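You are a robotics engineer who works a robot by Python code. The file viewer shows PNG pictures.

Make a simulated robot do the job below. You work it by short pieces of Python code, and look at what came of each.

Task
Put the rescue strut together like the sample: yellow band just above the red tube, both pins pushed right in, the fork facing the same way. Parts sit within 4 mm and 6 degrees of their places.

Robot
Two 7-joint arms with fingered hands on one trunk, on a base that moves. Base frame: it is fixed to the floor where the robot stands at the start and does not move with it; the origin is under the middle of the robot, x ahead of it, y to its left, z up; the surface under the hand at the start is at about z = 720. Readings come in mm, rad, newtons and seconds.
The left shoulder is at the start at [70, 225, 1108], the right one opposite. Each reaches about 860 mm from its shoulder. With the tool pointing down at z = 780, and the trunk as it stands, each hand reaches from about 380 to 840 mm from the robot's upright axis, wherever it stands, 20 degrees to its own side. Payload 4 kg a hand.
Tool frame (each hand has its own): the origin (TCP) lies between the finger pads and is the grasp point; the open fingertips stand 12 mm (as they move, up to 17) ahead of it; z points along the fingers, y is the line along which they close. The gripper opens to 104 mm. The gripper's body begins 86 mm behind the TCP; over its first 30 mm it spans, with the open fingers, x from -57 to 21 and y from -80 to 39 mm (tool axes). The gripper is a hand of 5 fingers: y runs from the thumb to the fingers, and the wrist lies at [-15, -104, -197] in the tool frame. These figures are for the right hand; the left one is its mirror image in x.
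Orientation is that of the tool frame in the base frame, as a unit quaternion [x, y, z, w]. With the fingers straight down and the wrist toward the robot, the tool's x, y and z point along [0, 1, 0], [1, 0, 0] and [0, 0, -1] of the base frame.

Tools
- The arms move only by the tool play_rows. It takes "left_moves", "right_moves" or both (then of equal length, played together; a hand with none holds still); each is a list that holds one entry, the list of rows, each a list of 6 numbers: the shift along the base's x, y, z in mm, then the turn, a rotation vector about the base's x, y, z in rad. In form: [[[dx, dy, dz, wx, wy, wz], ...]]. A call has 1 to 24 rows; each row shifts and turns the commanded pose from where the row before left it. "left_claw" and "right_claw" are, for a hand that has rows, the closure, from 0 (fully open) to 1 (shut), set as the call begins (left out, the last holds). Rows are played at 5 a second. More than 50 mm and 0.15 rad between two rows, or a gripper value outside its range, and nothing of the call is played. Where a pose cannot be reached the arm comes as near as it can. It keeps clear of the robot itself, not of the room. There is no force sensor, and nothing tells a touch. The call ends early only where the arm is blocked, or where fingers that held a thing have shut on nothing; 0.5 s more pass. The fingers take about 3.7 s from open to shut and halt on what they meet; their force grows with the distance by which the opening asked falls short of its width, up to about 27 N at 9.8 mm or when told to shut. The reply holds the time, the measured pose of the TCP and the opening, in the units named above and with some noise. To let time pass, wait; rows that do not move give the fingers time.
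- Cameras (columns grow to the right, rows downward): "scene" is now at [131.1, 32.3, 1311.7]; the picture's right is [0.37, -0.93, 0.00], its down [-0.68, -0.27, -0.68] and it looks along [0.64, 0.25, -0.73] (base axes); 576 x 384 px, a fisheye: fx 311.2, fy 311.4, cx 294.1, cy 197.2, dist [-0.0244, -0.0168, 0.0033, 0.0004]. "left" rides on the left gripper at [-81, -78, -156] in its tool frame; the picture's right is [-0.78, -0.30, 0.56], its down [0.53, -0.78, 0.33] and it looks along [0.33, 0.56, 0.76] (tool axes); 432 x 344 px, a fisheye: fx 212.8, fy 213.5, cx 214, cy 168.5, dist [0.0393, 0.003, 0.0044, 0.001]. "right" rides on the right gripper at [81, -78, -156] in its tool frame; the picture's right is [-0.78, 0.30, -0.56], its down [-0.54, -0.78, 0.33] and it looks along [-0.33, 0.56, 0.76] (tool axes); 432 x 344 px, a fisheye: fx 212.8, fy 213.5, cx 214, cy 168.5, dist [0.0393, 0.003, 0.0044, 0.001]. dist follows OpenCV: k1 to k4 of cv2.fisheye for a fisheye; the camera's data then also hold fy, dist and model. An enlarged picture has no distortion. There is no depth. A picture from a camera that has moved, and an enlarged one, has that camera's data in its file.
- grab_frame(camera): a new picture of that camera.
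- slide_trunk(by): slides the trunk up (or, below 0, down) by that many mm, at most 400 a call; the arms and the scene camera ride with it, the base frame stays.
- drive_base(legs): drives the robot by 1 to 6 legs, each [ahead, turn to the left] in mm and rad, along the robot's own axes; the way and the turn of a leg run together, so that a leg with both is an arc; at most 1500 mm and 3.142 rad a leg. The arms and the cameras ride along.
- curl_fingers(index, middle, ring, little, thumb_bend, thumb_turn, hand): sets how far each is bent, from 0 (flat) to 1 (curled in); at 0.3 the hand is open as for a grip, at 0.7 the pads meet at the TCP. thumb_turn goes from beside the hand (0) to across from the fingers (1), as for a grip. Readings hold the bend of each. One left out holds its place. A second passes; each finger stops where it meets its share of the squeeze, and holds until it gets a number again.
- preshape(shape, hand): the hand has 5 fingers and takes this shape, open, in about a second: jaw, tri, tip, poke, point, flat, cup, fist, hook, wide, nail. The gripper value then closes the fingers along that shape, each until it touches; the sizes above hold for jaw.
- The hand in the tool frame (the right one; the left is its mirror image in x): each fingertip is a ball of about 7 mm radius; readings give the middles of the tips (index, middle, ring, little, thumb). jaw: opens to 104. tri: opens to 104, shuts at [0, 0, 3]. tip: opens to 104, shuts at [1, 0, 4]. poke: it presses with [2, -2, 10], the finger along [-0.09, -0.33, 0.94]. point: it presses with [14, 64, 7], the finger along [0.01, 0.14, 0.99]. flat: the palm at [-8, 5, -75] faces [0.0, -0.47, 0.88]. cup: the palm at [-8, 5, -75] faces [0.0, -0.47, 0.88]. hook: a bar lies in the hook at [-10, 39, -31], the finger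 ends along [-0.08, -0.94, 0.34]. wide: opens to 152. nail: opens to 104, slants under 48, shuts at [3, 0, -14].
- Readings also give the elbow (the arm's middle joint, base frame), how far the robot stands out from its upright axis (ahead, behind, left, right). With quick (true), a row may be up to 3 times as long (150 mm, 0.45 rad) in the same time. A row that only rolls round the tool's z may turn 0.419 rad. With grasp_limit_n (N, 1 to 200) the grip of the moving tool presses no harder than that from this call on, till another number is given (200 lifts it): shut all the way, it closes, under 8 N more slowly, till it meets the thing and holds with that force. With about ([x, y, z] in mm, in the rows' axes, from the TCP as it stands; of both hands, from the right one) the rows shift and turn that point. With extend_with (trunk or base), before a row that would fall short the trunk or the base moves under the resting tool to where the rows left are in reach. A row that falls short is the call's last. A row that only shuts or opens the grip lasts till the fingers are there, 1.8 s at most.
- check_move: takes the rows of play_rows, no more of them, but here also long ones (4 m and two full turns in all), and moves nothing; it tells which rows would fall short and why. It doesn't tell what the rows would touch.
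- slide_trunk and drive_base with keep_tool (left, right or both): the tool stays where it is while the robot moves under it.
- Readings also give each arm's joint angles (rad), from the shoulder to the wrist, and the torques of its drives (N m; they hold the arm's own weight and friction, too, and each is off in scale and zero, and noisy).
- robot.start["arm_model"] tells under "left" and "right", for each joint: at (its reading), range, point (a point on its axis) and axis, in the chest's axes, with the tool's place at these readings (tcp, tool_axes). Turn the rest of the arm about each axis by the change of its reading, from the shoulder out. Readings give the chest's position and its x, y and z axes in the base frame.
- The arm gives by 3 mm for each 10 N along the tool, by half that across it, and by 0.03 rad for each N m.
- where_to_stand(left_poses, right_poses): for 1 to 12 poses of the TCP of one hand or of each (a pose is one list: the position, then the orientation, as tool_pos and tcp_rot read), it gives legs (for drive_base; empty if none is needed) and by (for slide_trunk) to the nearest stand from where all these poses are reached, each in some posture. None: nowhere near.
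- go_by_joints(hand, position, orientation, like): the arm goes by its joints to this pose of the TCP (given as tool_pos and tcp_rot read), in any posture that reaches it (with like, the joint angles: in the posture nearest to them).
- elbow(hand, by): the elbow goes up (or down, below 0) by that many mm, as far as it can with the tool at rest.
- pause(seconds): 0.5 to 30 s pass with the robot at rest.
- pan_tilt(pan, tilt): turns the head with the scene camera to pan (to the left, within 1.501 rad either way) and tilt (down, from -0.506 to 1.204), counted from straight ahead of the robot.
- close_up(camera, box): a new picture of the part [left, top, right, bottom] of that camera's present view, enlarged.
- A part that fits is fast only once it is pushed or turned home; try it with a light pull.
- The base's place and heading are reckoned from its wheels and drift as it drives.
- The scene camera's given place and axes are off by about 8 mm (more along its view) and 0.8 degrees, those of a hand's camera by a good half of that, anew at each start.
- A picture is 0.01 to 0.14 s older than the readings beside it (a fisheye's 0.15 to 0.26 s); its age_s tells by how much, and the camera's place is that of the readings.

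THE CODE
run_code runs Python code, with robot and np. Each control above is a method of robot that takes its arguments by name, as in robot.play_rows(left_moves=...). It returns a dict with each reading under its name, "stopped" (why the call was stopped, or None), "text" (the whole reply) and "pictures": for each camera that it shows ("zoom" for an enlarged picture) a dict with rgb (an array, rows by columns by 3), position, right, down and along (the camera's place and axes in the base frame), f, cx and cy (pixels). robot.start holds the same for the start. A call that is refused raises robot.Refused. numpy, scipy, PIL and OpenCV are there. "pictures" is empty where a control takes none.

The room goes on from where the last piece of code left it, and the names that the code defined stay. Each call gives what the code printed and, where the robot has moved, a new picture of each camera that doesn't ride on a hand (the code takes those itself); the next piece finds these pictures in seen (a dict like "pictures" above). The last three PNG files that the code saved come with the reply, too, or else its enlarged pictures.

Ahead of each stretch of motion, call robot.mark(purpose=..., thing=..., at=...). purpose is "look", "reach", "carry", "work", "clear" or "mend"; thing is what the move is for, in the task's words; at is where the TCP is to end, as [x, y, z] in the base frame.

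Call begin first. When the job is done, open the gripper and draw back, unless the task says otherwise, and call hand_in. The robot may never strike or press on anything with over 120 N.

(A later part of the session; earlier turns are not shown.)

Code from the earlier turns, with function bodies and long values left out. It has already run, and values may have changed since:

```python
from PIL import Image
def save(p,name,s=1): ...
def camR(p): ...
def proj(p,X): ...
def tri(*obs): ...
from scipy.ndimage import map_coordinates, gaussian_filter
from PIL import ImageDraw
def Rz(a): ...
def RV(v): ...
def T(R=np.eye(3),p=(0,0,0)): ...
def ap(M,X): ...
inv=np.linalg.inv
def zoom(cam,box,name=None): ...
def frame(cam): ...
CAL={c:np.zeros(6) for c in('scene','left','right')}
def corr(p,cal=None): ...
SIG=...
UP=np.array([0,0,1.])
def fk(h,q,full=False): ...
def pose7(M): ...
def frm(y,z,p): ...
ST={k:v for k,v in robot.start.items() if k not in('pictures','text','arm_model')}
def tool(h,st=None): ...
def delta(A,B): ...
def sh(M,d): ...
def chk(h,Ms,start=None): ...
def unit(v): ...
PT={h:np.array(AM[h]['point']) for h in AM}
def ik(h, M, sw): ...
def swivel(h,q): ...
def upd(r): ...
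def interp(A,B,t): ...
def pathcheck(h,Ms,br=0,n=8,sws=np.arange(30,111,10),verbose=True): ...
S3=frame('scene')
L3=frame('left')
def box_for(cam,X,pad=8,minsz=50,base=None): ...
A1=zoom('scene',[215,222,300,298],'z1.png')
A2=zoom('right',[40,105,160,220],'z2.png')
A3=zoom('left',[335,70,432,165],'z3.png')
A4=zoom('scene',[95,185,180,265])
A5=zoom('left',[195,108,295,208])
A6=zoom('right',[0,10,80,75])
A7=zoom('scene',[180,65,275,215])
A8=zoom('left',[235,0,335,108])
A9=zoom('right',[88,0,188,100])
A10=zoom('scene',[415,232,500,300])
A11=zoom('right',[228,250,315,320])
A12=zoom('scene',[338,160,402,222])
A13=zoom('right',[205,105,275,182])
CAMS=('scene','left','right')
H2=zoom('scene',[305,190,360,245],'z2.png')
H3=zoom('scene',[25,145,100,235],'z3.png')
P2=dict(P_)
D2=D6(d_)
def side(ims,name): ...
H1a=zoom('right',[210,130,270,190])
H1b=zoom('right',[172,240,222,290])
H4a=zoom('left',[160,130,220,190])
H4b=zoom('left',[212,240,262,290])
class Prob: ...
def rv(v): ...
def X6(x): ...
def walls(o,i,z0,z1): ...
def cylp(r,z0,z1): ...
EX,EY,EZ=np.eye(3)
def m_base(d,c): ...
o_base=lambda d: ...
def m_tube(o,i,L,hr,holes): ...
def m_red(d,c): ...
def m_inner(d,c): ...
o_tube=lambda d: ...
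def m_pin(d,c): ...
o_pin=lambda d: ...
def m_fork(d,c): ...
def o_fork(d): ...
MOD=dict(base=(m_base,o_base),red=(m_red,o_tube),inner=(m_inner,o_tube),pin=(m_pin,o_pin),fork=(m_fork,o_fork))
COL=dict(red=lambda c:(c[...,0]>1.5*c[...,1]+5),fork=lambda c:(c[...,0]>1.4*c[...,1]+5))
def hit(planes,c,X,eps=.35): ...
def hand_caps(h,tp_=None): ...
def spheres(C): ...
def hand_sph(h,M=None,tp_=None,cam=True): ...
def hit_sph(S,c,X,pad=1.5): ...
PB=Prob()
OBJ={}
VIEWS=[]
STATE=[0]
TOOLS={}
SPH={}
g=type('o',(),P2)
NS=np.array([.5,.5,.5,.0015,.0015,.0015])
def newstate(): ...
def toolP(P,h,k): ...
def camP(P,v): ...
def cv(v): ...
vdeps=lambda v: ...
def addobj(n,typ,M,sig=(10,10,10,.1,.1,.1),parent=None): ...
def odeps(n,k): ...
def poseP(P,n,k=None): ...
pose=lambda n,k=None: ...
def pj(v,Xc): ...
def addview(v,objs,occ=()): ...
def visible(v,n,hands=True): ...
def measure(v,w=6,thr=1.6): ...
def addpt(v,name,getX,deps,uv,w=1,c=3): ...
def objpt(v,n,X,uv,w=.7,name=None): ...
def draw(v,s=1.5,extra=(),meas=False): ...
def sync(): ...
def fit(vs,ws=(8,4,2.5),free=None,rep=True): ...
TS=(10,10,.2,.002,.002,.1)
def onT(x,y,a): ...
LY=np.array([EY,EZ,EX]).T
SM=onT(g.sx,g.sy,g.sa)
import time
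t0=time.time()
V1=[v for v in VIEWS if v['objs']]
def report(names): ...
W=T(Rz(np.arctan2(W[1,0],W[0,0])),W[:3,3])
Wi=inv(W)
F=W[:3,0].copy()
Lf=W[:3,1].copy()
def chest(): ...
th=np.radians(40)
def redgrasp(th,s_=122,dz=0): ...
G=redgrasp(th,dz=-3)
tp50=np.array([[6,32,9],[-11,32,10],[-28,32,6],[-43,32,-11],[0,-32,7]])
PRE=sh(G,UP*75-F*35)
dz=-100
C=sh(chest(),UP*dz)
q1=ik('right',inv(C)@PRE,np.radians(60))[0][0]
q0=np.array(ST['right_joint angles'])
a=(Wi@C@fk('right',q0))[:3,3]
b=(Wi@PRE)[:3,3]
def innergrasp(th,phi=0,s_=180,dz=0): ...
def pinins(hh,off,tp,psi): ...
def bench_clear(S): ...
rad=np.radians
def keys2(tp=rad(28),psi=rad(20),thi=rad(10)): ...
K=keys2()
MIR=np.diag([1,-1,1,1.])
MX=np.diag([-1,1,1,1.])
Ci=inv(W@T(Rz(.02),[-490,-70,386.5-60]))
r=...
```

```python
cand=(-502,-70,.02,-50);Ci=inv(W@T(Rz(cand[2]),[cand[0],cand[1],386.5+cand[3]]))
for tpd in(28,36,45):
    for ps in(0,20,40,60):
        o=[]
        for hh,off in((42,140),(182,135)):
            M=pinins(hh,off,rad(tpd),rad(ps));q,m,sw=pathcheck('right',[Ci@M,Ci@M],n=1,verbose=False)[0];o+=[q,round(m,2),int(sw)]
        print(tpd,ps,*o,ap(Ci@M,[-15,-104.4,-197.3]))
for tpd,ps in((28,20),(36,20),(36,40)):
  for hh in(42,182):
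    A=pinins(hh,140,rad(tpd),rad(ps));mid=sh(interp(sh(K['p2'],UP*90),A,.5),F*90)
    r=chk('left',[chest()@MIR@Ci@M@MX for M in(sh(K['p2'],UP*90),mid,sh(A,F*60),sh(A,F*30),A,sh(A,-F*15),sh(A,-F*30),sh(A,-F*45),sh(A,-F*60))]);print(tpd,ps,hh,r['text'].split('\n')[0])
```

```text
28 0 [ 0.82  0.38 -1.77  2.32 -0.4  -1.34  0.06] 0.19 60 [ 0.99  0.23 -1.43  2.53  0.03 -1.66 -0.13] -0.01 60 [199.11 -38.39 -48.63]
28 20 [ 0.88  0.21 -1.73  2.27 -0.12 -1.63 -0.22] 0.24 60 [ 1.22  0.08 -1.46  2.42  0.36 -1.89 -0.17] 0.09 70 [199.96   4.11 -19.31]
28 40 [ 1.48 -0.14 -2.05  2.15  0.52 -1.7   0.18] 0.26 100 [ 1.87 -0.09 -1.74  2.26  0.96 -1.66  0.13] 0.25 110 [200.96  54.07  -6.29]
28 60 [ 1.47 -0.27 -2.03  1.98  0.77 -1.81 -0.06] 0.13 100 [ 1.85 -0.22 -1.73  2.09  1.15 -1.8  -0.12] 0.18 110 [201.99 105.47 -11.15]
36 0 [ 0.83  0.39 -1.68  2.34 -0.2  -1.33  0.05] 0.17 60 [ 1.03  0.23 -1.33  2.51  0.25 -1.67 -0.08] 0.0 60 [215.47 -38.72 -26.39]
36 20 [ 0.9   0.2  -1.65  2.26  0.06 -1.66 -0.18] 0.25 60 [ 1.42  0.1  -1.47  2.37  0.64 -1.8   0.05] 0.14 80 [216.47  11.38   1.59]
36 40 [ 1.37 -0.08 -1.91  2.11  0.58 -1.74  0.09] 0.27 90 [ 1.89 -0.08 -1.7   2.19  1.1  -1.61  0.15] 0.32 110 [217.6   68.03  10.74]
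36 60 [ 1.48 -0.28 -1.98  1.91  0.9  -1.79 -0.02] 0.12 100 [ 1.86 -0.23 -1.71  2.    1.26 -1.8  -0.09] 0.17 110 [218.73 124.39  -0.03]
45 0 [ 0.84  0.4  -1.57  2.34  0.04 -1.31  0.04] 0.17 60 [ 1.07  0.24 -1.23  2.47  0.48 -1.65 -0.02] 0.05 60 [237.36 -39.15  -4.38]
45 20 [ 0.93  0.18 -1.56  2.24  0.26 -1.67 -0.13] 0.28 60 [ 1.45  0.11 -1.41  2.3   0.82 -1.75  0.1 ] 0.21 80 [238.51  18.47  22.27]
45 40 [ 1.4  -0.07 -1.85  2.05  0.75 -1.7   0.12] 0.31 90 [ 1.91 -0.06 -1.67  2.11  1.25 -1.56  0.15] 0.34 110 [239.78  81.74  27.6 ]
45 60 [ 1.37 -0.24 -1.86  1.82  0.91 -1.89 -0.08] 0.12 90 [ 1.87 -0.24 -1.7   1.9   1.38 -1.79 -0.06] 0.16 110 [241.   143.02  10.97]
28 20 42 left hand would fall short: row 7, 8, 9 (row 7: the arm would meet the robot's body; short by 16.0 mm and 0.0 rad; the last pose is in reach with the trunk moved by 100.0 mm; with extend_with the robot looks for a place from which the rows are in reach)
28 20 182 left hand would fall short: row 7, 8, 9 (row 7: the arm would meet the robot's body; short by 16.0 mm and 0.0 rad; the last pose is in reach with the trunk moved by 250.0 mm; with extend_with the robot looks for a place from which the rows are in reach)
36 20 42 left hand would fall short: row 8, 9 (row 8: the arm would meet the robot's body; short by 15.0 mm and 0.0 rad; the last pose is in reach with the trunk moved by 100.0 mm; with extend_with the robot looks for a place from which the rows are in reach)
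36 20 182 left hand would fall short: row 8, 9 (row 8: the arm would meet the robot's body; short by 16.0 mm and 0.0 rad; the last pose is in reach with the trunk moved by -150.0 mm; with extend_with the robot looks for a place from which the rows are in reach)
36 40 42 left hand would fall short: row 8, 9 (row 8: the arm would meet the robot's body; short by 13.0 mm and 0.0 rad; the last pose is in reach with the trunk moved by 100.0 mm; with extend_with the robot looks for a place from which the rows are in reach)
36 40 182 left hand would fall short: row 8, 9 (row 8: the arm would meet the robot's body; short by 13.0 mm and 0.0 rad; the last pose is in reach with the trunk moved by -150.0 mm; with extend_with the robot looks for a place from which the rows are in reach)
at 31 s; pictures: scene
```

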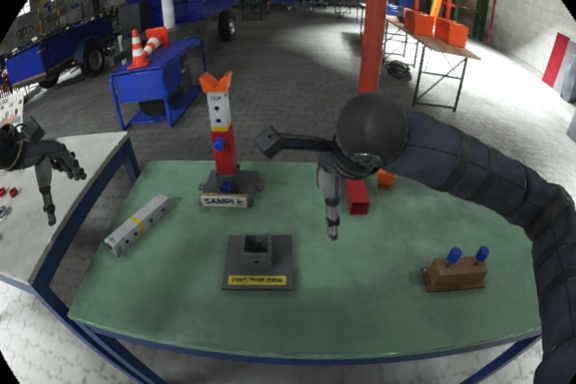

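```python
STAND={1:0};CUR=[0];PB.add('st_0',np.zeros(6),1e-5);C0=W[:3,3].copy()
_ns=newstate
def newstate():
    k=_ns();STAND[k]=CUR[0];return k
def odeps(n,k):
    p=OBJ[n]['parent']
    return ['o_'+n]+(['zt','st_%d'%STAND[k]] if p=='table' else ['n_%s_%d'%(p,k)] if p in('left','right') else odeps(p,k) if p else [])
def stT(P,k):
    x=P['st_%d'%STAND[k]];R=rv(x[3:]);return T(R,C0+x[:3]-R@C0)
def poseP(P,n,k=None):
    o=OBJ[n];p=o['parent'];x=P['o_'+n];k=k or STATE[0]
    M=T(rv(x[3:])@o['M'][:3,:3],o['M'][:3,3]+x[:3])
    if p=='table': M[2,3]+=P['zt'][0];M=stT(P,k)@M
    elif p in('left','right'): M=toolP(P,p,k)@M
    elif p: M=poseP(P,p,k)@M
    return M
FR={}
def frames():
    for c in CAMS: FR[c]=frame(c)
def opts(n):
    t=OBJ[n]['typ'];return ap(pose(n),MOD[t][0](PB.P['d_'+t],np.array([100.,0,0]))[:,:3])
def shot(cam,objs,X=None,occ=(),pad=8,minsz=50):
    X=np.vstack([opts(n) for n in objs]) if X is None else np.atleast_2d(X)
    p=FR[cam];uv=proj(corr(p),X);H,Wd=p['rgb'].shape[:2];ok=(uv[:,0]>0)&(uv[:,0]<Wd)&(uv[:,1]>0)&(uv[:,1]<H)
    if ok.mean()<.3: print('not in view',cam,objs);return None
    return addview(zoom(cam,box_for(cam,X[ok],pad,minsz,p)),objs,occ)
def setW():
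    global W,Wi,F,Lf
    W=pose('base')@T(Rz(np.pi));W=T(Rz(np.arctan2(W[1,0],W[0,0])),W[:3,3]);Wi=inv(W);F=W[:3,0].copy();Lf=W[:3,1].copy()
robot.mark(purpose='reach',thing='red tube',at=[float(v) for v in K['red'][:3,3]])
r=upd(robot.drive_base(legs=[[85,0]]))
newstate();frames();print((Wi@chest())[:3,3],(Wi@chest())[:3,0],ST['chest axes'])
SAMP=['sred','sinner','sfork','spin1','spin2']
vs=[shot(c,['base']) for c in CAMS]+[shot('scene',['inner0']),shot('left',['inner0']),shot('scene',SAMP,occ=['sbase']),shot('scene',['p1','p2']),shot('right',['p1','p2'])]
vs=[v for v in vs if v]
CUR[0]=1;STAND[STATE[0]]=1;PB.add('st_1',np.zeros(6),[8,8,.5,.002,.002,.02])
side([draw(v,1) for v in vs[:3]],'z1.png');side([draw(v,1) for v in vs[3:6]],'z2.png')
```

```text
[-500.63  -71.79  386.47] [1.   0.01 0.  ] [[-0.9139, -0.4059, 0.0007], [0.4059, -0.9139, -0.0002], [0.0007, 0.0001, 1.0]]
at 33 s; pictures: scene, z1.png, z2.png
```

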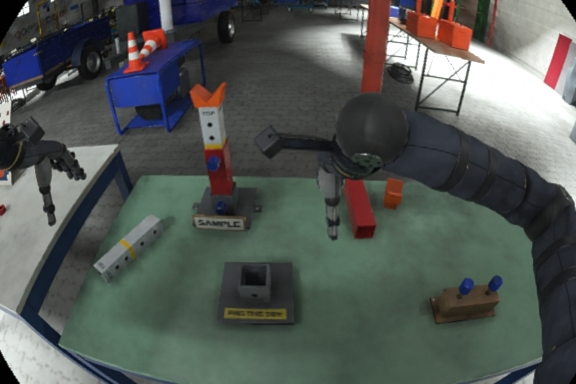

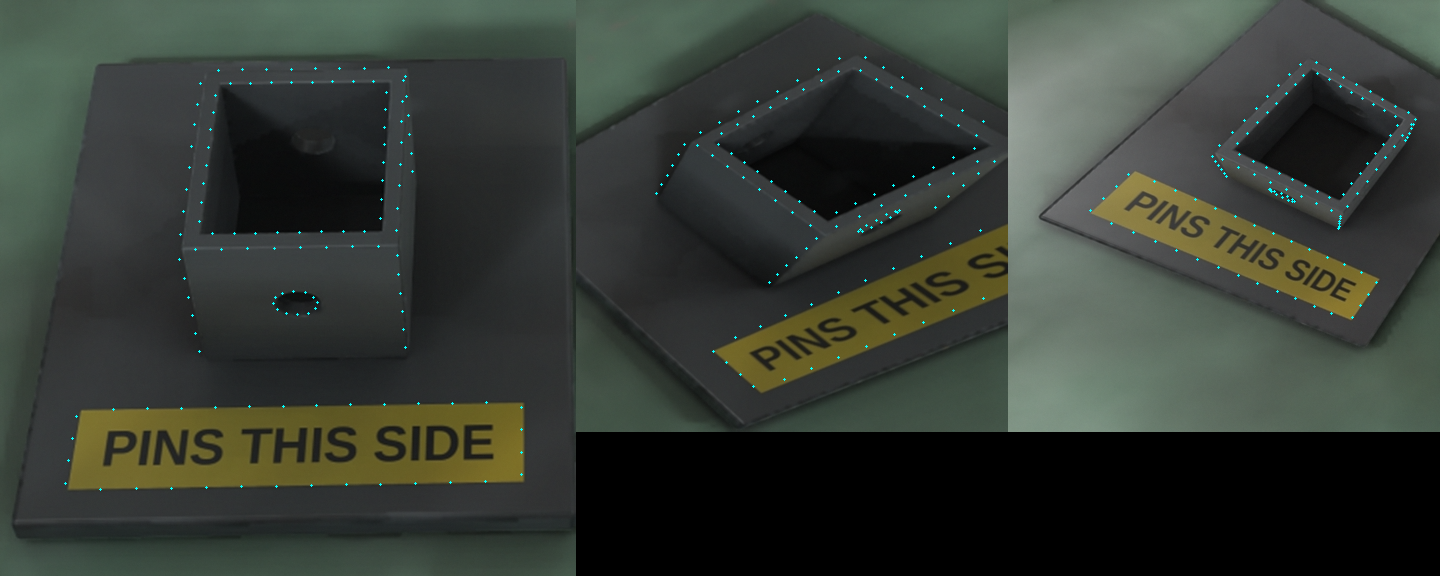

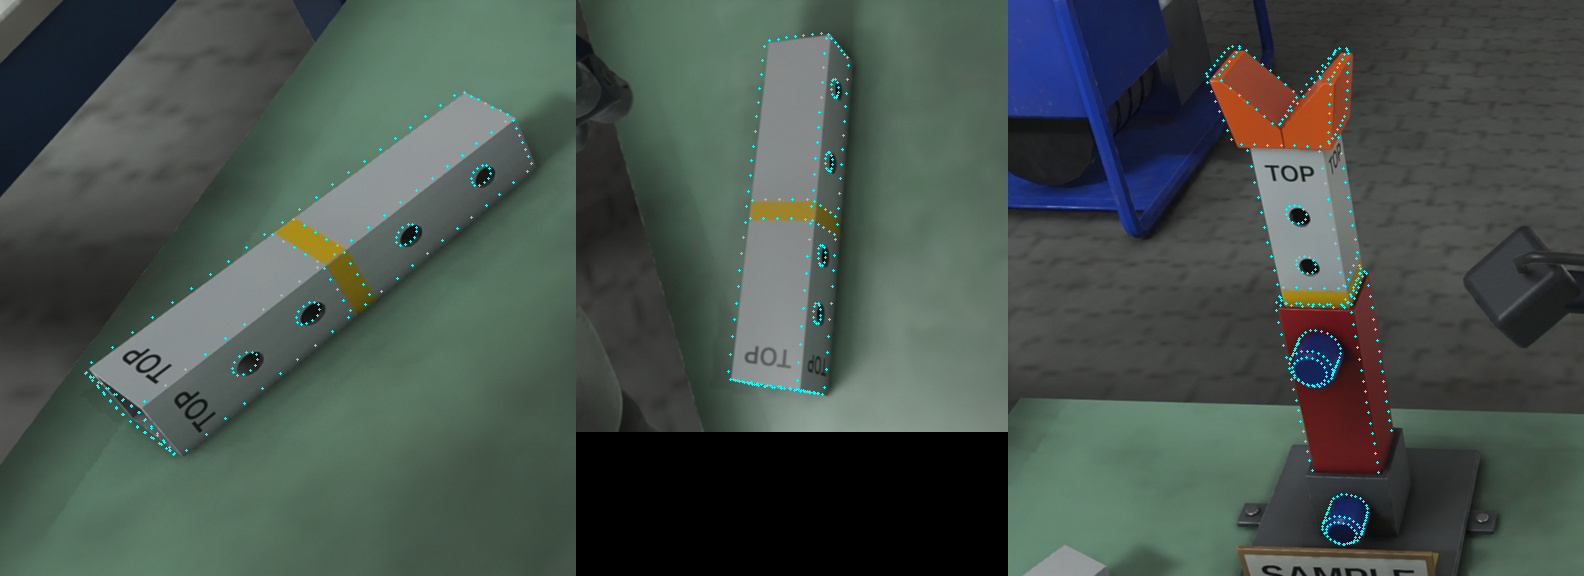

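```python
k=STATE[0]
vs+=[shot('scene',['red0','fork0'])]
NK=lambda:['n_%s_%d'%(c,STATE[0]) for c in CAMS]
fit(vs,(8,4),free=['st_1']+NK(),rep=False);fit(vs,(3,2))
report(['zt','st_1']+['cal_'+c for c in CAMS]+NK()+['d_'+t for t in MOD]);setW()
for n in('red0','inner0','fork0','p1','p2','sred'): print(n,(Wi@pose(n))[:3,3],(Wi@pose(n))[:3,2],(Wi@pose(n))[:3,0])
G=redgrasp(rad(38),s_=120,dz=-2);PRE=sh(G,UP*65-F*25)
C=chest();q0=np.array(ST['right_joint angles'])
for sw in(45,60,80):
  q1=ik('right',inv(C)@PRE,rad(sw))[0][0];print(q1)
  a=(Wi@C@fk('right',q0))[:3,3];b=(Wi@PRE)[:3,3]
  print([round(np.linalg.norm(np.cross((Wi@C@fk('right',q0+(q1-q0)*t))[:3,3]-a,unit(b-a)))) for t in np.linspace(0,1,11)])
print('plus branch, direct');pathcheck('right',[inv(C)@tool('right'),inv(C)@PRE],br=1,n=10,sws=[75]);
for sw in(20,40,60,100,120):
    o=pathcheck('right',[inv(C)@tool('right'),inv(C)@PRE],br=1,n=20,sws=[sw],verbose=False);print(sw,min(q[5] for q,m,s_ in o))
```

```text
19 scene [('base', 123, 0.3)]
20 left [('base', 113, 0.2)]
21 right [('base', 124, 0.11)]
22 scene [('inner0', 197, 0.25)]
23 left [('inner0', 200, 0.26)]
24 scene [('sred', 72, 0.13), ('sinner', 76, 0.13), ('sfork', 104, 0.24), ('spin1', 69, 0.25), ('spin2', 71, 0.21)]
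25 scene [('p1', 85, 0.18), ('p2', 83, 0.22)]
26 right [('p1', 40, 0.17), ('p2', 92, 0.23)]
27 scene [('red0', 91, 0.29), ('fork0', 102, 0.28)]
zt [720.49] sd [1.53]
st_1 (array([-0.84,  0.19, -0.94]), array([ 0.07, -0.13, -0.05])) sd [0.58 0.59 0.35 0.   0.   0.  ]
cal_scene (array([-3.64,  2.89,  2.76]), array([ 0.01, -0.34, -0.85])) sd [1.29 1.06 1.02 0.   0.   0.  ]
cal_left (array([-3.98, -0.54,  4.39]), array([-0.41,  0.25,  0.28])) sd [0.59 0.66 0.92 0.   0.   0.  ]
cal_right (array([-1.72, -2.07, -3.31]), array([ 0.06, -0.06, -0.23])) sd [0.57 0.58 0.92 0.   0.   0.  ]
n_scene_2 (array([ 0.07,  0.01, -0.49]), array([ 0.03, -0.02, -0.02])) sd [0.45 0.45 0.41 0.   0.   0.  ]
n_left_2 (array([ 0.17,  0.47, -0.4 ]), array([-0.07, -0.01, -0.04])) sd [0.45 0.45 0.42 0.   0.   0.  ]
n_right_2 (array([-0.12, -0.09, -0.23]), array([ 0.01, -0.02, -0.03])) sd [0.43 0.44 0.43 0.   0.   0.  ]
d_base [30.56 25.67 71.65 42.4   6.45 12.13 46.07 70.22 65.25] sd [0.09 0.09 0.55 0.58 0.14 0.6  0.22 0.25 0.2 ]
d_red [ 24.91  22.24 200.66   6.66  30.17  29.91] sd [0.08 0.13 0.65 0.28 0.87 0.49]
d_inner [ 21.55  19.72 221.04   6.23  30.12  80.24 140.52 175.69 111.29 123.29] sd [0.07 0.54 0.61 0.07 0.31 0.35 0.44 0.52 0.36 0.39]
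d_pin [14.04 27.06  3.04  5.9  80.   10.    2.5 ] sd [0.05 0.18 0.07 0.08 3.   3.   3.  ]
d_fork [23.97 35.77 28.89 69.04 40.59 27.97 29.37 17.92] sd [0.12 0.21 0.21 0.37 0.47 0.29 0.39 0.14]
red0 [ 358.4  -265.28   23.86] [-1.   -0.01  0.  ] [ 0.01 -1.    0.  ]
inner0 [199.89 288.24  20.61] [-0.86  0.51  0.  ] [-0.51 -0.86 -0.  ]
fork0 [ 285.32 -371.52   -0.62] [0. 0. 1.] [-0.94  0.34  0.  ]
p1 [ -78.72 -518.73   84.78] [-0.  0. -1.] [-0.94  0.35  0.  ]
p2 [ -74.11 -438.4    84.92] [-0. -0. -1.] [-0.94  0.35  0.  ]
sred [279.54 103.7   11.04] [0. 0. 1.] [-1.    0.06  0.  ]
[ 0.85  0.51 -0.59  1.18  1.31 -1.04 -1.62]
[0, 59, 80, 100, 172, 261, 313, 300, 223, 110, 0]
[ 0.96  0.61 -0.87  1.18  1.51 -0.89 -1.59]
[0, 59, 78, 84, 145, 229, 282, 274, 205, 101, 0]
[ 1.17  0.7  -1.29  1.18  1.82 -0.69 -1.62]
[0, 63, 82, 72, 112, 191, 244, 242, 183, 90, 0]
plus branch, direct
   [ 1.44  0.54 -1.21  2.05 -2.19  1.78 -1.82] 0.23 75
   [ 1.39  0.6  -1.22  2.05 -2.26  1.64 -2.02] 0.36 75
   [ 1.34  0.66 -1.23  2.02 -2.31  1.5  -2.22] 0.49 75
   [ 1.29  0.71 -1.23  1.99 -2.34  1.34 -2.43] 0.52 75
   [ 1.24  0.75 -1.22  1.93 -2.34  1.19 -2.65] 0.35 75
   [ 1.19  0.78 -1.21  1.86 -2.3   1.04 -2.9 ] 0.1 75
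   [ 1.15  0.79 -1.2   1.77 -2.22  0.9   3.1 ] -0.1 75
   [ 1.12  0.79 -1.18  1.66 -2.08  0.79  2.77] 0.23 75
   [ 1.1   0.78 -1.18  1.53 -1.88  0.72  2.39] 0.61 75
   [ 1.1   0.74 -1.18  1.37 -1.64  0.7   1.96] 1.04 75
   [ 1.11  0.69 -1.18  1.18 -1.41  0.74  1.54] 1.09 75
20 1.268030727856984
40 1.0813599002217371
60 0.8688715774809328
100 0.40548001907380105
120 0.16693682417721334
at 33 s; pictures: 084_zoom.png
```

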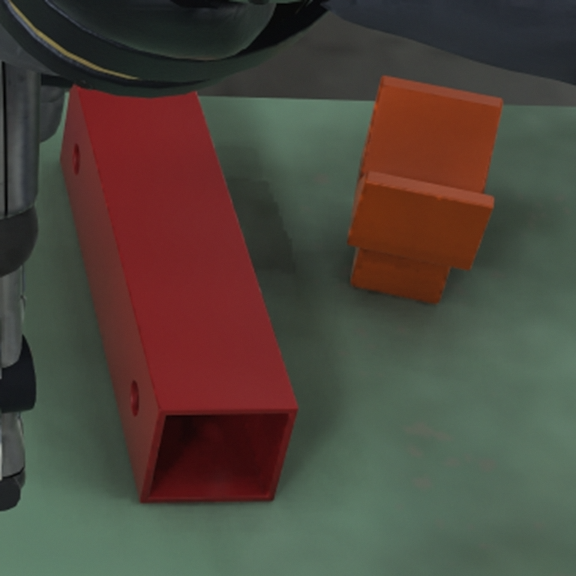

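```python
PRE=sh(G,UP*80-F*25)
for sw in(90,100,110,120):
    q1,m,_=ik('right',inv(C)@PRE,rad(sw))[0];b=(Wi@PRE)[:3,3];dev=[];low=[];smp=[]
    for t in np.linspace(0,1,21):
        M=Wi@C@fk('right',q0+(q1-q0)*t);S=hand_sph('right',M);dev.append(np.linalg.norm(np.cross(M[:3,3]-a,unit(b-a))));low.append((S[:,2]-S[:,3]).min());smp.append((np.linalg.norm(S[:,:2]-[280,104],axis=1)-S[:,3]).min()-40)
    print(sw,q1,round(m,2),round(max(dev)),round(min(low[:12])),round(min(low)),round(min(smp)))
    if max(dev)<195 and m>.15 and min(low[:12])>95: break
else: raise SystemExit
robot.mark(purpose='reach',thing='red tube',at=[float(v) for v in G[:3,3]])
try:
    r=upd(robot.go_by_joints(hand='right',position=pose7(PRE)[:3],orientation=pose7(PRE)[3:],like=[float(v) for v in q1]));print(r['text'])
    newstate();frames();save(FR['right'],'r.png',2)
except robot.Refused as e: print('refused',e)
```

```text
90 [ 1.32  0.73 -1.53  1.2   1.99 -0.62 -1.64] 0.87 238 188 90 120
100 [ 1.45  0.72 -1.76  1.2   2.22 -0.53 -1.74] 0.65 225 181 90 116
110 [ 1.57  0.7  -1.98  1.2   2.49 -0.46 -1.89] 0.37 215 174 90 112
120 [ 1.67  0.65 -2.19  1.2   2.83 -0.41 -2.1 ] 0.03 207 169 90 107
Traceback (most recent call last):
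  File "code33", line 9, in <module>
    else: raise SystemExit
          ^^^^^^^^^^^^^^^^
SystemExit
at 33 s; pictures: none, as the robot has not moved
```

```python
best=[]
for thd in(38,48,58,68):
  for up_ in(80,120,160):
   for bk in(0,40):
    PRE=sh(redgrasp(rad(thd),s_=120,dz=-2),UP*up_-F*bk)
    for sw in(70,85,100):
        rr=ik('right',inv(C)@PRE,rad(sw))
        if not rr: continue
        q1,m,_=rr[0];b=(Wi@PRE)[:3,3]
        dev=max(np.linalg.norm(np.cross((Wi@C@fk('right',q0+(q1-q0)*t))[:3,3]-a,unit(b-a))) for t in np.linspace(0,1,16))
        if dev<200: print(thd,up_,bk,sw,q1,round(m,2),round(dev))
```

```text
48 80 40 100 [ 1.4   0.83 -1.76  1.4   2.1  -0.3  -1.74] 0.76 191
58 80 40 85 [ 1.08  0.86 -1.35  1.47  1.68 -0.28 -1.66] 1.05 182
58 80 40 100 [ 1.34  0.86 -1.75  1.47  2.22 -0.11 -2.01] 0.64 175
58 120 40 85 [ 1.16  0.89 -1.36  1.52  1.6  -0.33 -1.52] 0.99 194
58 120 40 100 [ 1.44  0.89 -1.77  1.52  1.94 -0.15 -1.68] 0.79 175
58 160 40 100 [ 1.54  0.91 -1.8   1.57  1.85 -0.19 -1.53] 0.76 188
68 80 0 100 [ 1.28  0.78 -1.73  1.3  -2.54 -0.14  2.62] 0.33 112
68 80 40 70 [ 0.76  0.8  -0.95  1.49  1.54 -0.28 -1.85] 1.02 188
68 80 40 85 [ 0.99  0.87 -1.32  1.49  1.85 -0.09 -1.98] 1.01 171
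68 80 40 100 [ 1.26  0.88 -1.73  1.49 -1.82 -0.1   1.88] 0.84 95
68 120 0 100 [ 1.37  0.82 -1.75  1.38 -2.8  -0.09  2.94] 0.06 118
68 120 40 70 [ 0.81  0.84 -0.95  1.56  1.41 -0.33 -1.66] 0.95 199
68 120 40 85 [ 1.07  0.91 -1.33  1.56  1.49 -0.14 -1.56] 0.95 168
68 120 40 100 [ 1.36  0.92 -1.76  1.56 -1.52 -0.05  1.63] 0.81 89
68 160 40 85 [ 1.15  0.94 -1.35  1.62  1.39 -0.2  -1.4 ] 0.9 180
68 160 40 100 [ 1.47  0.94 -1.79  1.62  0.43 -0.02 -0.26] 0.78 100
at 33 s; pictures: none, as the robot has not moved
```

```python
best=[]
for thd in(42,48,54,60):
  for up_ in(75,):
   for bk in(50,70,90):
    PRE=sh(redgrasp(rad(thd),s_=120,dz=-2),UP*up_-F*bk)
    for sw in(60,70,80):
        q1,m,_=ik('right',inv(C)@PRE,rad(sw))[0];b=(Wi@PRE)[:3,3]
        dev=max(np.linalg.norm(np.cross((Wi@C@fk('right',q0+(q1-q0)*t))[:3,3]-a,unit(b-a))) for t in np.linspace(0,1,21))
        if dev<194: best.append((q1[5],thd,up_,bk,sw,dev,q1,PRE))
best.sort(key=lambda t:t[0]);print(best[0][:7]);q1,PRE=best[0][6:]
Ss=[hand_sph('right',Wi@C@fk('right',q0+(q1-q0)*t)) for t in np.linspace(0,1,21)]
low=[round((S[:,2]-S[:,3]).min()) for S in Ss];smp=min((np.linalg.norm(S[:,:2]-[280,104],axis=1)-S[:,3]).min()-40 for S in Ss);print(low,smp)
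assert min(low)>75 and smp>60
robot.mark(purpose='reach',thing='red tube',at=[float(v) for v in G[:3,3]])
try:
    r=upd(robot.go_by_joints(hand='right',position=pose7(PRE)[:3],orientation=pose7(PRE)[3:],like=[float(v) for v in q1]));print(r['text']);print(np.array(delta(PRE,tool('right')))*[1,1,1,57.3,57.3,57.3])
    newstate();frames();save(FR['right'],'r.png',2)
except robot.Refused as e: print('refused',e)
```

```text
(np.float64(-0.5406191550396167), 60, 75, 90, 60, np.float64(190.45887315255322), array([ 0.54,  0.79, -0.66,  1.68,  1.24, -0.54, -1.57]))
[246, 217, 200, 194, 202, 219, 243, 271, 294, 313, 301, 288, 274, 260, 235, 198, 164, 134, 110, 93, 83] 194.67793710285525
time: 37.9
left_tool_pos: [1058.4, -292.3, 1033.4]
left_tcp_rot: [0.838, -0.545, 0.0, 0.0]
left_opening: 103.7
left_shape: jaw
left_bend: [0.3, 0.3, 0.3, 0.3, 0.3, 0.97]
left_fingertips: [[-6.0, 58.2, 2.8], [11.3, 59.5, 4.1], [28.1, 59.8, 0.0], [42.9, 57.3, -19.1], [0.3, -58.3, 1.6]]
left_joint angles: [0.784, 1.115, -0.131, 2.04, 1.171, -1.787, 0.487]
left_joint torques: [9.46, 7.26, 5.39, 1.62, -0.48, 0.83, -0.08]
left_elbow: [1380.4, -301.8, 1018.1]
right_tool_pos: [669.4, 171.7, 817.0]
right_tcp_rot: [0.849, 0.176, -0.489, 0.098]
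right_opening: 103.9
right_shape: jaw
right_bend: [0.3, 0.3, 0.3, 0.3, 0.3, 0.97]
right_fingertips: [[5.6, 58.2, 2.2], [-10.4, 58.6, 4.2], [-27.6, 58.9, -0.2], [-43.1, 57.2, -18.3], [0.0, -58.2, 1.7]]
right_joint angles: [0.543, 0.792, -0.661, 1.688, 1.223, -0.545, -1.557]
right_joint torques: [9.7, 4.23, 6.59, 5.14, 0.4, 1.02, 0.23]
right_elbow: [969.2, 575.4, 910.2]
trunk travel left (down, up): [-603.0, 337.0]
robot x, y, heading: [1343.9, 246.7, -2.721]
stands out: [670.0, 270.0, 599.0, 532.0]
chest position: [1343.5, 247.5, 1109.4]
chest axes: [[-0.914, -0.4057, -0.0002], [0.4057, -0.914, 0.0], [-0.0002, -0.0001, 1.0]]
head pan, tilt: [-0.051, 0.721]
[-1.    0.01  0.23  0.33  0.07 -0.2 ]
at 38 s; pictures: scene, r.png
```

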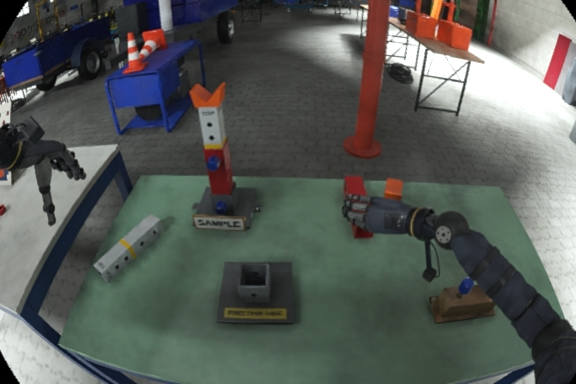

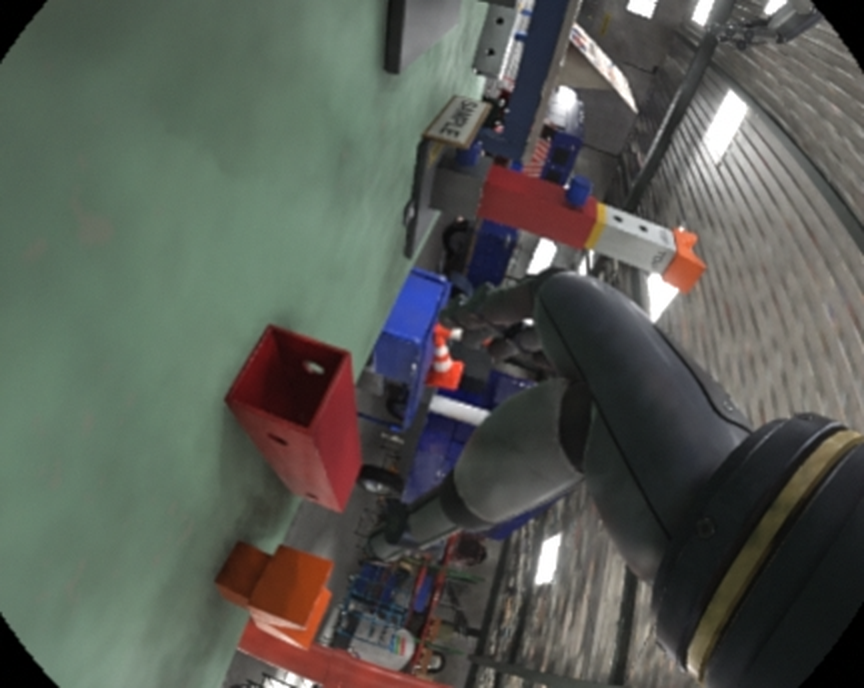

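```python
vs=[shot('right',['red0']),shot('right',['fork0']),shot('right',SAMP,occ=['sbase']),shot('scene',['base']),shot('scene',SAMP,occ=['sbase']),shot('left',['base']),shot('left',['inner0'])]
a_=[draw(v,1.3) for v in vs[:3]]
fit(vs,(8,4),free=['o_red0','o_fork0']+NK(),rep=False);fit(vs,(3,2))
side(a_,'z1.png');side([draw(v,1.3) for v in vs[:3]],'z2.png')
report(['zt','st_1']+['cal_'+c for c in CAMS]+NK()+['d_'+t for t in MOD]);setW()
def arm_sph(h,M,sw):
    C=chest();rr=ik(h,inv(C)@M,sw)
    if not rr: return None
    q,m,E=rr[0];E=ap(C,E);S=ap(C,PT[h][1]);Wr=ap(M,[15 if h=='left' else -15,-104.4,-197.3])
    return spheres([(S,E,62),(E,E,70),(E,(E+Wr)/2,55),((E+Wr)/2,Wr,45)])
def box_clear(S,M,lo,hi):
    p=ap(inv(M),S[:,:3]);d=np.maximum(np.array(lo)-p,p-np.array(hi));return float((np.linalg.norm(np.maximum(d,0),axis=1)+np.minimum(d.max(1),0)-S[:,3]).min())
G=redgrasp(rad(38),s_=120,dz=-2)
for sw in(30,45,60,75,90):
    print(sw,[round(min(box_clear(arm_sph('right',interp(tool('right'),G,t),rad(sw)),pose(n),(-14,-14,-28),(14,14,80)) for n in('p1','p2'))) for t in np.linspace(0,1,6)])
for op in(104,80):
    tp_=np.array(ST['right_fingertips']);tp_[:,1]*=(op+14)/118
    print('fork clear',op,box_clear(hand_sph('right',G,tp_),pose('fork0'),(-36,-24,0),(36,24,70)))
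```

```text
28 right [('red0', 53, 0.69)]
29 right [('fork0', 38, 0.86)]
30 right [('sred', 33, 0.23), ('sinner', 46, 1.13), ('sfork', 17, 0.99), ('spin1', 54, 1.1), ('spin2', 45, 1.13)]
31 scene [('base', 124, 0.28)]
32 scene [('sred', 73, 0.18), ('sinner', 76, 0.13), ('sfork', 104, 0.31), ('spin1', 67, 0.27), ('spin2', 72, 0.19)]
33 left [('base', 111, 0.25)]
34 left [('inner0', 200, 0.22)]
zt [720.58] sd [0.75]
st_1 (array([-1.31, -0.33, -1.28]), array([ 0.1 , -0.19, -0.09])) sd [0.48 0.51 0.33 0.   0.   0.  ]
cal_scene (array([-3.84,  2.9 ,  2.61]), array([-0.01, -0.33, -0.79])) sd [0.99 0.9  0.91 0.   0.   0.  ]
cal_left (array([-4.06, -0.56,  4.07]), array([-0.4 ,  0.28,  0.34])) sd [0.55 0.58 0.78 0.   0.   0.  ]
cal_right (array([-2.01, -1.78, -3.34]), array([ 0.1 , -0.01, -0.19])) sd [0.48 0.49 0.67 0.   0.   0.  ]
n_scene_3 (array([ 0.07,  0.3 , -1.11]), array([ 0.02, -0.  ,  0.01])) sd [0.41 0.44 0.35 0.   0.   0.  ]
n_left_3 (array([-0.27, -0.87, -0.61]), array([ 0.06, -0.07,  0.03])) sd [0.4  0.39 0.35 0.   0.   0.  ]
n_right_3 (array([-0.1 , -0.13, -0.04]), array([-0.07, -0.07, -0.06])) sd [0.45 0.45 0.43 0.   0.   0.  ]
d_base [30.57 25.68 71.5  42.23  6.49 12.01 46.07 70.22 65.26] sd [0.05 0.06 0.48 0.52 0.12 0.53 0.17 0.17 0.13]
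d_red [ 24.92  22.18 200.6    6.67  29.92  29.85] sd [0.05 0.1  0.47 0.26 0.82 0.46]
d_inner [ 21.56  19.77 220.99   6.22  30.11  80.23 140.5  175.67 111.26 123.28] sd [0.05 0.53 0.35 0.07 0.28 0.29 0.3  0.33 0.26 0.27]
d_pin [14.03 27.07  3.04  5.92 80.   10.    2.5 ] sd [0.04 0.16 0.06 0.08 3.   3.   3.  ]
d_fork [23.95 35.79 28.88 69.05 40.59 28.01 29.36 17.84] sd [0.09 0.17 0.18 0.31 0.4  0.22 0.34 0.1 ]
30 [33, 22, 12, 12, 17, 30]
45 [38, 27, 20, 20, 24, 35]
60 [48, 40, 36, 36, 39, 47]
75 [61, 60, 57, 56, 56, 62]
90 [70, 72, 75, 77, 74, 77]
fork clear 104 15.244198375649763
fork clear 80 23.192097310600904
at 38 s; pictures: z1.png, z2.png
```

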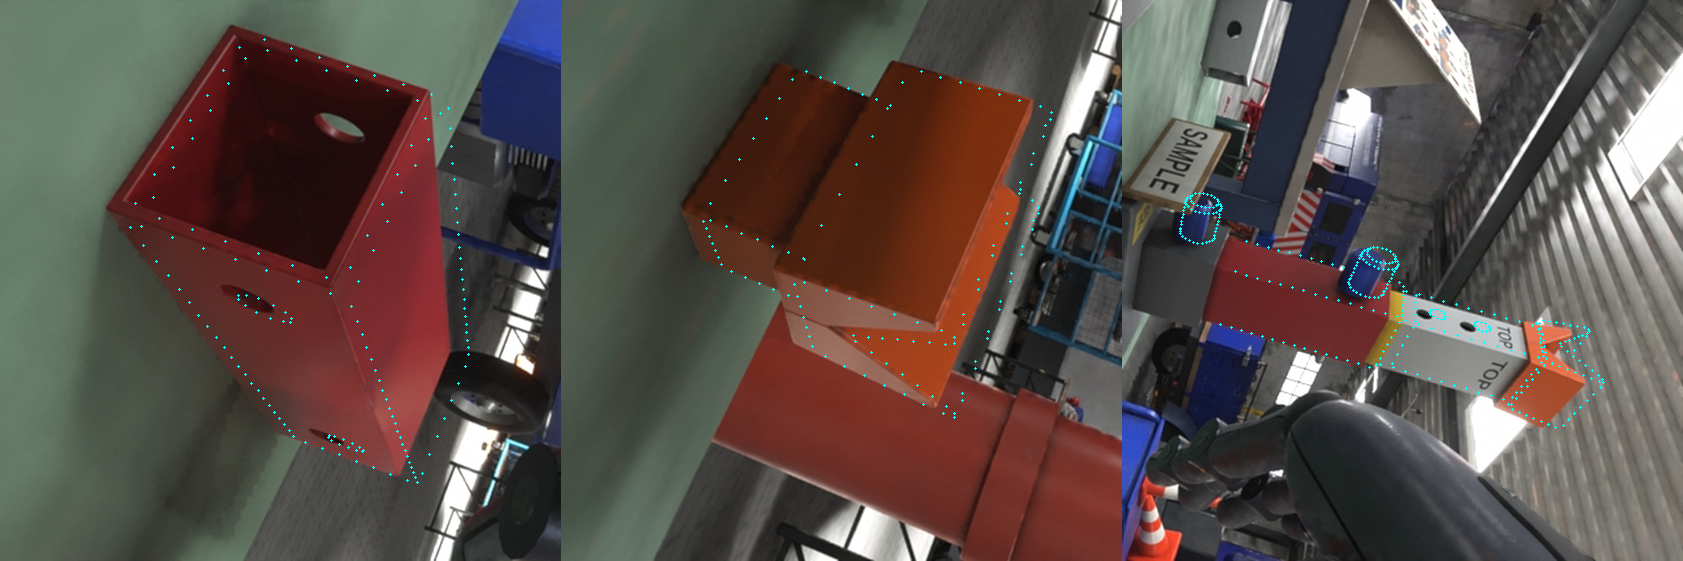

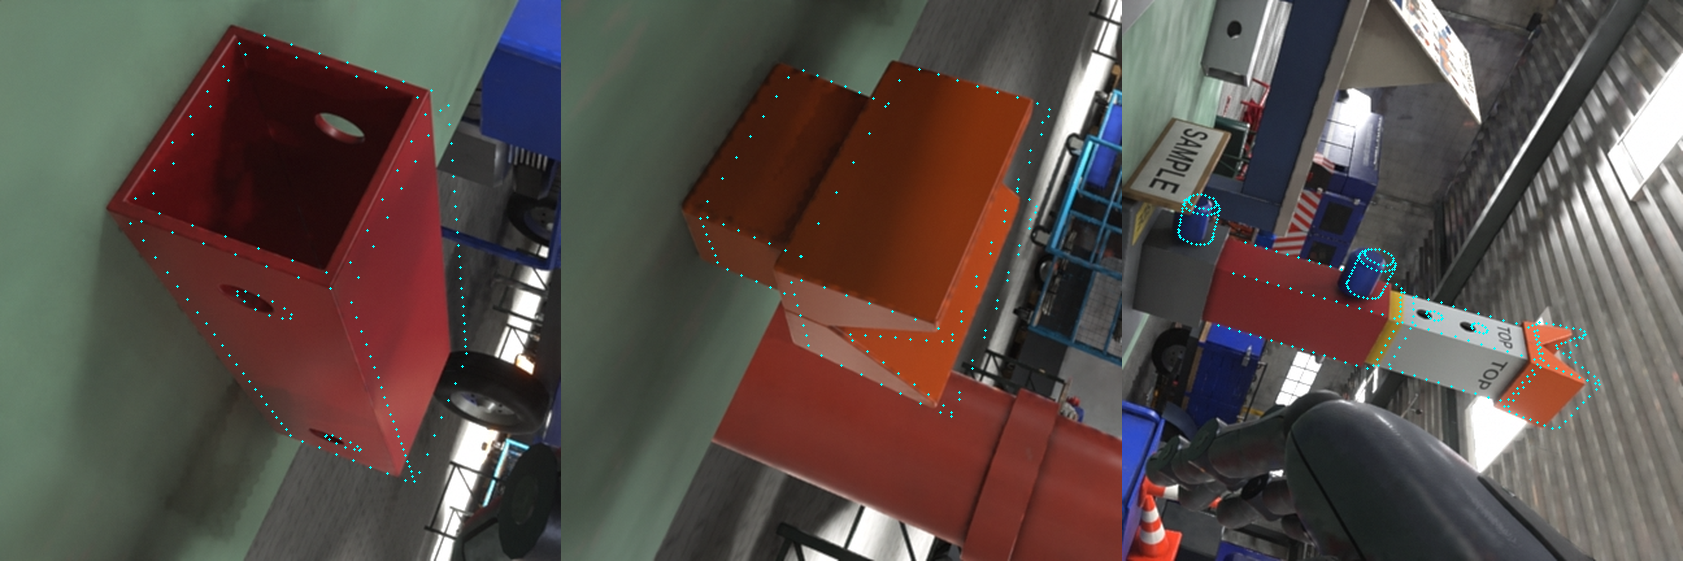

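```python
NS=np.array([.8,.8,.8,.003,.003,.003])
for n in PB.sig:
    if n.startswith('n_'): PB.sig[n]=NS.copy()
def clearedges(v):
    for n in v['objs']: PB.blocks.pop((v['id'],n),None)
def clearpts(v):
    for k_ in [k_ for k_ in PB.blocks if k_[0]==v['id'] and k_[1]=='pt']: PB.blocks.pop(k_)
def snap(v,n,cands,uvs,w=1):
    uv=proj(cv(v),ap(pose(n,v['k']),cands))
    for q in uvs:
        i=np.linalg.norm(uv-q,axis=1).argmin();objpt(v,n,np.array(cands[i],float),q,w=w)
def corners(o,z0,z1): return [(a*o,b*o,z) for a in(1,-1) for b in(1,-1) for z in(z0,z1)]
for v in vs[:3]: clearedges(v)
dr=PB.P['d_red']
snap(vs[0],'red0',corners(dr[0],dr[2],dr[2]),np.array([(107,209),(234,25),(429,92),(329,289)])/1.3)
snap(vs[0],'red0',corners(dr[0],0,0),np.array([(401,477),(449,353)])/1.3)
snap(vs[2],'sinner',[(21.5,0,140.5),(21.5,0,175.7)],np.array([(1424-1122,314),(1468-1122,326)])/1.3)
for k_ in PB.blocks:
    if k_[1]=='pt' and k_[0]>=vs[0]['id']: PB.blocks[k_]=PB.blocks[k_][:3]+(20,)
PB.solve(it=4)
for v in vs[:3]: clearpts(v)
fit(vs,(4,3,2))
report(['zt','st_1']+['cal_'+c for c in CAMS]+[n for n in PB.P if n.startswith('n_')]+['d_'+t for t in MOD]);setW()
side([draw(v,1.3) for v in vs[:3]],'z2.png')
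```

```text
28 right [('red0', 143, 0.21)]
29 right [('fork0', 117, 0.49)]
30 right [('sred', 51, 0.38), ('sinner', 80, 0.23), ('sfork', 60, 0.21), ('spin1', 63, 0.27), ('spin2', 68, 0.3)]
31 scene [('base', 124, 0.26)]
32 scene [('sred', 72, 0.14), ('sinner', 76, 0.13), ('sfork', 104, 0.26), ('spin1', 66, 0.25), ('spin2', 72, 0.2)]
33 left [('base', 111, 0.23)]
34 left [('inner0', 199, 0.19)]
zt [717.96] sd [0.9]
st_1 (array([-1.09, -1.17, -1.  ]), array([ 0.07, -0.23, -0.04])) sd [0.73 0.78 0.4  0.   0.   0.  ]
cal_scene (array([-4.52,  2.74,  2.78]), array([-0.09, -0.26, -0.78])) sd [1.16 1.06 1.11 0.   0.   0.  ]
cal_left (array([-4.22, -0.32,  5.08]), array([-0.4 ,  0.3 ,  0.35])) sd [0.62 0.67 0.89 0.   0.   0.  ]
cal_right (array([-2.66, -1.99, -3.07]), array([-0.01,  0.2 , -0.21])) sd [0.57 0.6  0.8  0.   0.   0.  ]
n_scene_1 (array([0.11, 0.33, 0.51]), array([-0.02,  0.03, -0.03])) sd [0.69 0.67 0.59 0.   0.   0.  ]
n_left_1 (array([-0.06,  0.07,  1.07]), array([ 0.19, -0.03,  0.06])) sd [0.66 0.67 0.57 0.   0.   0.  ]
n_right_1 (array([ 0.04, -0.26,  0.84]), array([ 0.18,  0.17, -0.02])) sd [0.63 0.63 0.57 0.   0.   0.  ]
n_scene_2 (array([-0.2 , -0.72,  0.61]), array([-0.02, -0.03, -0.03])) sd [0.59 0.62 0.51 0.   0.   0.  ]
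n_left_2 (array([0.6 , 1.29, 0.13]), array([-0.08,  0.05, -0.05])) sd [0.63 0.61 0.53 0.   0.   0.  ]
n_right_2 (array([0.5 , 0.14, 0.25]), array([ 0.03,  0.22, -0.08])) sd [0.62 0.6  0.59 0.   0.   0.  ]
n_scene_3 (array([-0.02,  0.46, -1.09]), array([ 0.03, -0.02, -0.01])) sd [0.62 0.68 0.53 0.   0.   0.  ]
n_left_3 (array([-0.13, -1.04, -0.63]), array([ 0.08, -0.04,  0.01])) sd [0.63 0.61 0.53 0.   0.   0.  ]
n_right_3 (array([-1.44, -1.21, -1.07]), array([-0.22, -0.49,  0.11])) sd [0.67 0.69 0.64 0.   0.   0.  ]
d_base [30.63 25.73 72.28 42.93  6.51 12.65 46.17 70.37 65.39] sd [0.06 0.06 0.48 0.51 0.12 0.53 0.17 0.18 0.14]
d_red [ 24.96  22.24 200.87   6.68  30.09  29.95] sd [0.06 0.09 0.47 0.2  0.78 0.39]
d_inner [ 21.6   19.82 221.45   6.22  30.18  80.4  140.82 176.07 111.51 123.55] sd [0.05 0.53 0.4  0.07 0.28 0.3  0.33 0.37 0.28 0.29]
d_pin [14.05 27.12  3.05  5.93 80.   10.    2.5 ] sd [0.04 0.16 0.06 0.08 3.   3.   3.  ]
d_fork [24.02 35.84 28.96 69.54 40.98 28.06 29.79 17.82] sd [0.08 0.17 0.17 0.23 0.34 0.2  0.23 0.09]
at 38 s; pictures: z2.png
```

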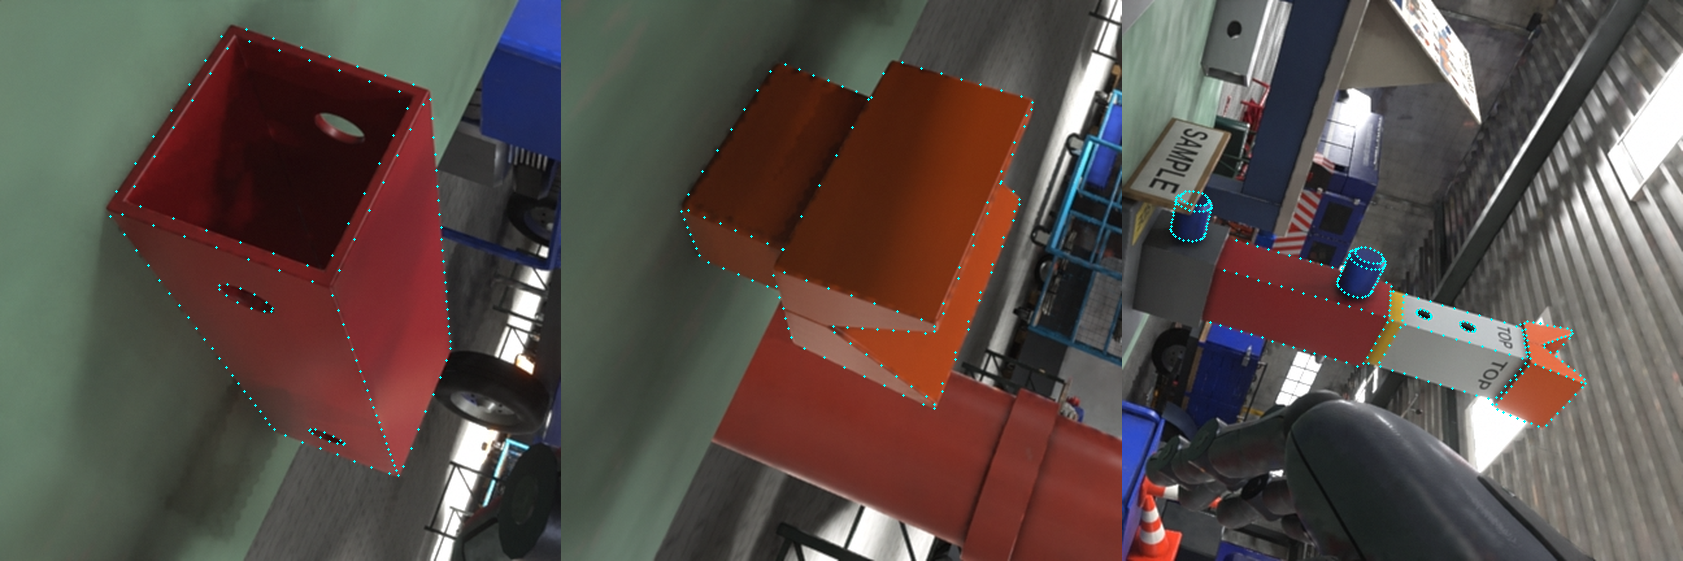

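```python
def cur(h): return toolP(PB.P,h,STATE[0])
def dense(Ms,rnd=0):
    P=[Ms[0]]
    if rnd and len(Ms)>2:
        for A,B,C_ in zip(Ms[:-2],Ms[1:-1],Ms[2:]):
            f=lambda X:min(.5,rnd/max(np.linalg.norm(X[:3,3]-B[:3,3]),1e-6))
            a=interp(B,A,f(A));c=interp(B,C_,f(C_))
            P+=[interp(interp(a,B,t),interp(B,c,t),t) for t in np.linspace(0,1,9)]
        P.append(Ms[-1])
    else: P=list(Ms)
    return P
def plan(Ms,v=35,w=.13,rnd=30,n=None,ease=True):
    P=dense(Ms,rnd);ds=[max(np.linalg.norm(d[:3])/v,np.linalg.norm(d[3:])/w,1e-9) for d in (np.array(delta(a,b)) for a,b in zip(P[:-1],P[1:]))]
    s=np.r_[0,np.cumsum(ds)]
    n=n or int(np.ceil(s[-1]+(1.3 if ease else 0)));wt=np.ones(n)
    if ease and n>=3: wt[0]=.6;wt[-1]=.35;wt[-2]=.75
    u=np.cumsum(wt)/wt.sum()*s[-1];out=[]
    for x in u:
        i=min(np.searchsorted(s,x,side='right')-1,len(ds)-1);out.append(interp(P[i],P[i+1],min(1,(x-s[i])/ds[i])))
    return [Ms[0]]+out
rows=lambda Ps:[delta(a,b) for a,b in zip(Ps[:-1],Ps[1:])]
def play(right=None,left=None,check=True,obs=True,**kw):
    a={}
    if right is not None:a['right_moves']=[right]
    if left is not None:a['left_moves']=[left]
    if check:
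        t=robot.check_move(**a)['text']
        if 'fall short' in t: raise RuntimeError(t)
    r=upd(robot.play_rows(**a,**kw))
    ex={k:v for k,v in r.items() if k not in robot.start}
    if ex: print(ex)
    for h in('left','right'):
        if h+'_moves' in a: print(h,'W',(Wi@tool(h))[:3,3],'open',ST[h+'_opening'],'q',np.array(ST[h+'_joint angles']),'sw',round(np.degrees(swivel(h,ST[h+'_joint angles']))),'tq',ST[h+'_joint torques'],'chest z',ST['chest position'][2])
    if obs: newstate();frames()
    return r
Z6_=[0.]*6
G=redgrasp(rad(40),s_=120,dz=2)
Ps=plan([cur('right'),sh(G,UP*45-F*15),G],v=28)
tp_=np.array(ST['right_fingertips']);tp_[:,1]*=.8;tp_[:,2]+=4
print([round(box_clear(hand_sph('right',M,tp_),pose('red0'),(-25,-25,0),(25,25,200))) for M in Ps],[round((lambda S:(S[:,2]-S[:,3]).min())(hand_sph('right',Wi@M,tp_))) for M in Ps])
play(right=rows(Ps),right_claw=.23)
print(ST['right_fingertips'])
vs=[shot('right',['red0']),shot('right',['fork0']),shot('scene',['base']),shot('left',['base'])];vs=[v for v in vs if v]
a_=[draw(v,1.3) for v in vs[:2]]
fit(vs,(14,8,4,2),free=NK());report(NK())
print('error to grasp',np.array(delta(Wi@G,Wi@cur('right')))*[1,1,1,57.3,57.3,57.3])
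side(a_+[draw(vs[0],1.3)],'z1.png');save(FR['right'],'r.png',2)
```

```text
[42, 36, 28, 19, 12, 6, 0] [86, 80, 70, 58, 38, 19, 10]
{"right joints allow a turn about the tool's z of": [1.571, -1.745]}
right W [ 237.75 -265.44   23.72] open 80.7 q [ 0.89  0.45 -0.72  0.91  1.49 -0.86 -1.86] sw 50 tq [15.12, 1.88, 3.99, 5.39, 0.77, 0.73, 0.23] chest z 1109.4
[[5.9, 46.3, 3.7], [-11.9, 47.2, 3.7], [-26.7, 48.1, 0.2], [-42.9, 48.8, -15.6], [0.7, -48.3, 3.8]]
35 right [('red0', 82, 0.59)]
36 right [('fork0', 77, 0.56)]
37 scene [('base', 122, 0.26)]
38 left [('base', 111, 0.16)]
n_scene_4 (array([ 0.09, -0.09, -0.41]), array([-0.  , -0.03, -0.  ])) sd [0.72 0.69 0.6  0.   0.   0.  ]
n_left_4 (array([-0.31, -0.54, -0.1 ]), array([ 0.03, -0.1 ,  0.13])) sd [0.54 0.63 0.64 0.   0.   0.  ]
n_right_4 (array([ 2.  , -0.09,  0.01]), array([-0.21,  0.35,  0.17])) sd [0.14 0.06 0.19 0.   0.   0.  ]
error to grasp [-2.81  1.05 -3.34  0.64  0.64 -0.11]
at 40 s; pictures: scene, z1.png, r.png
```

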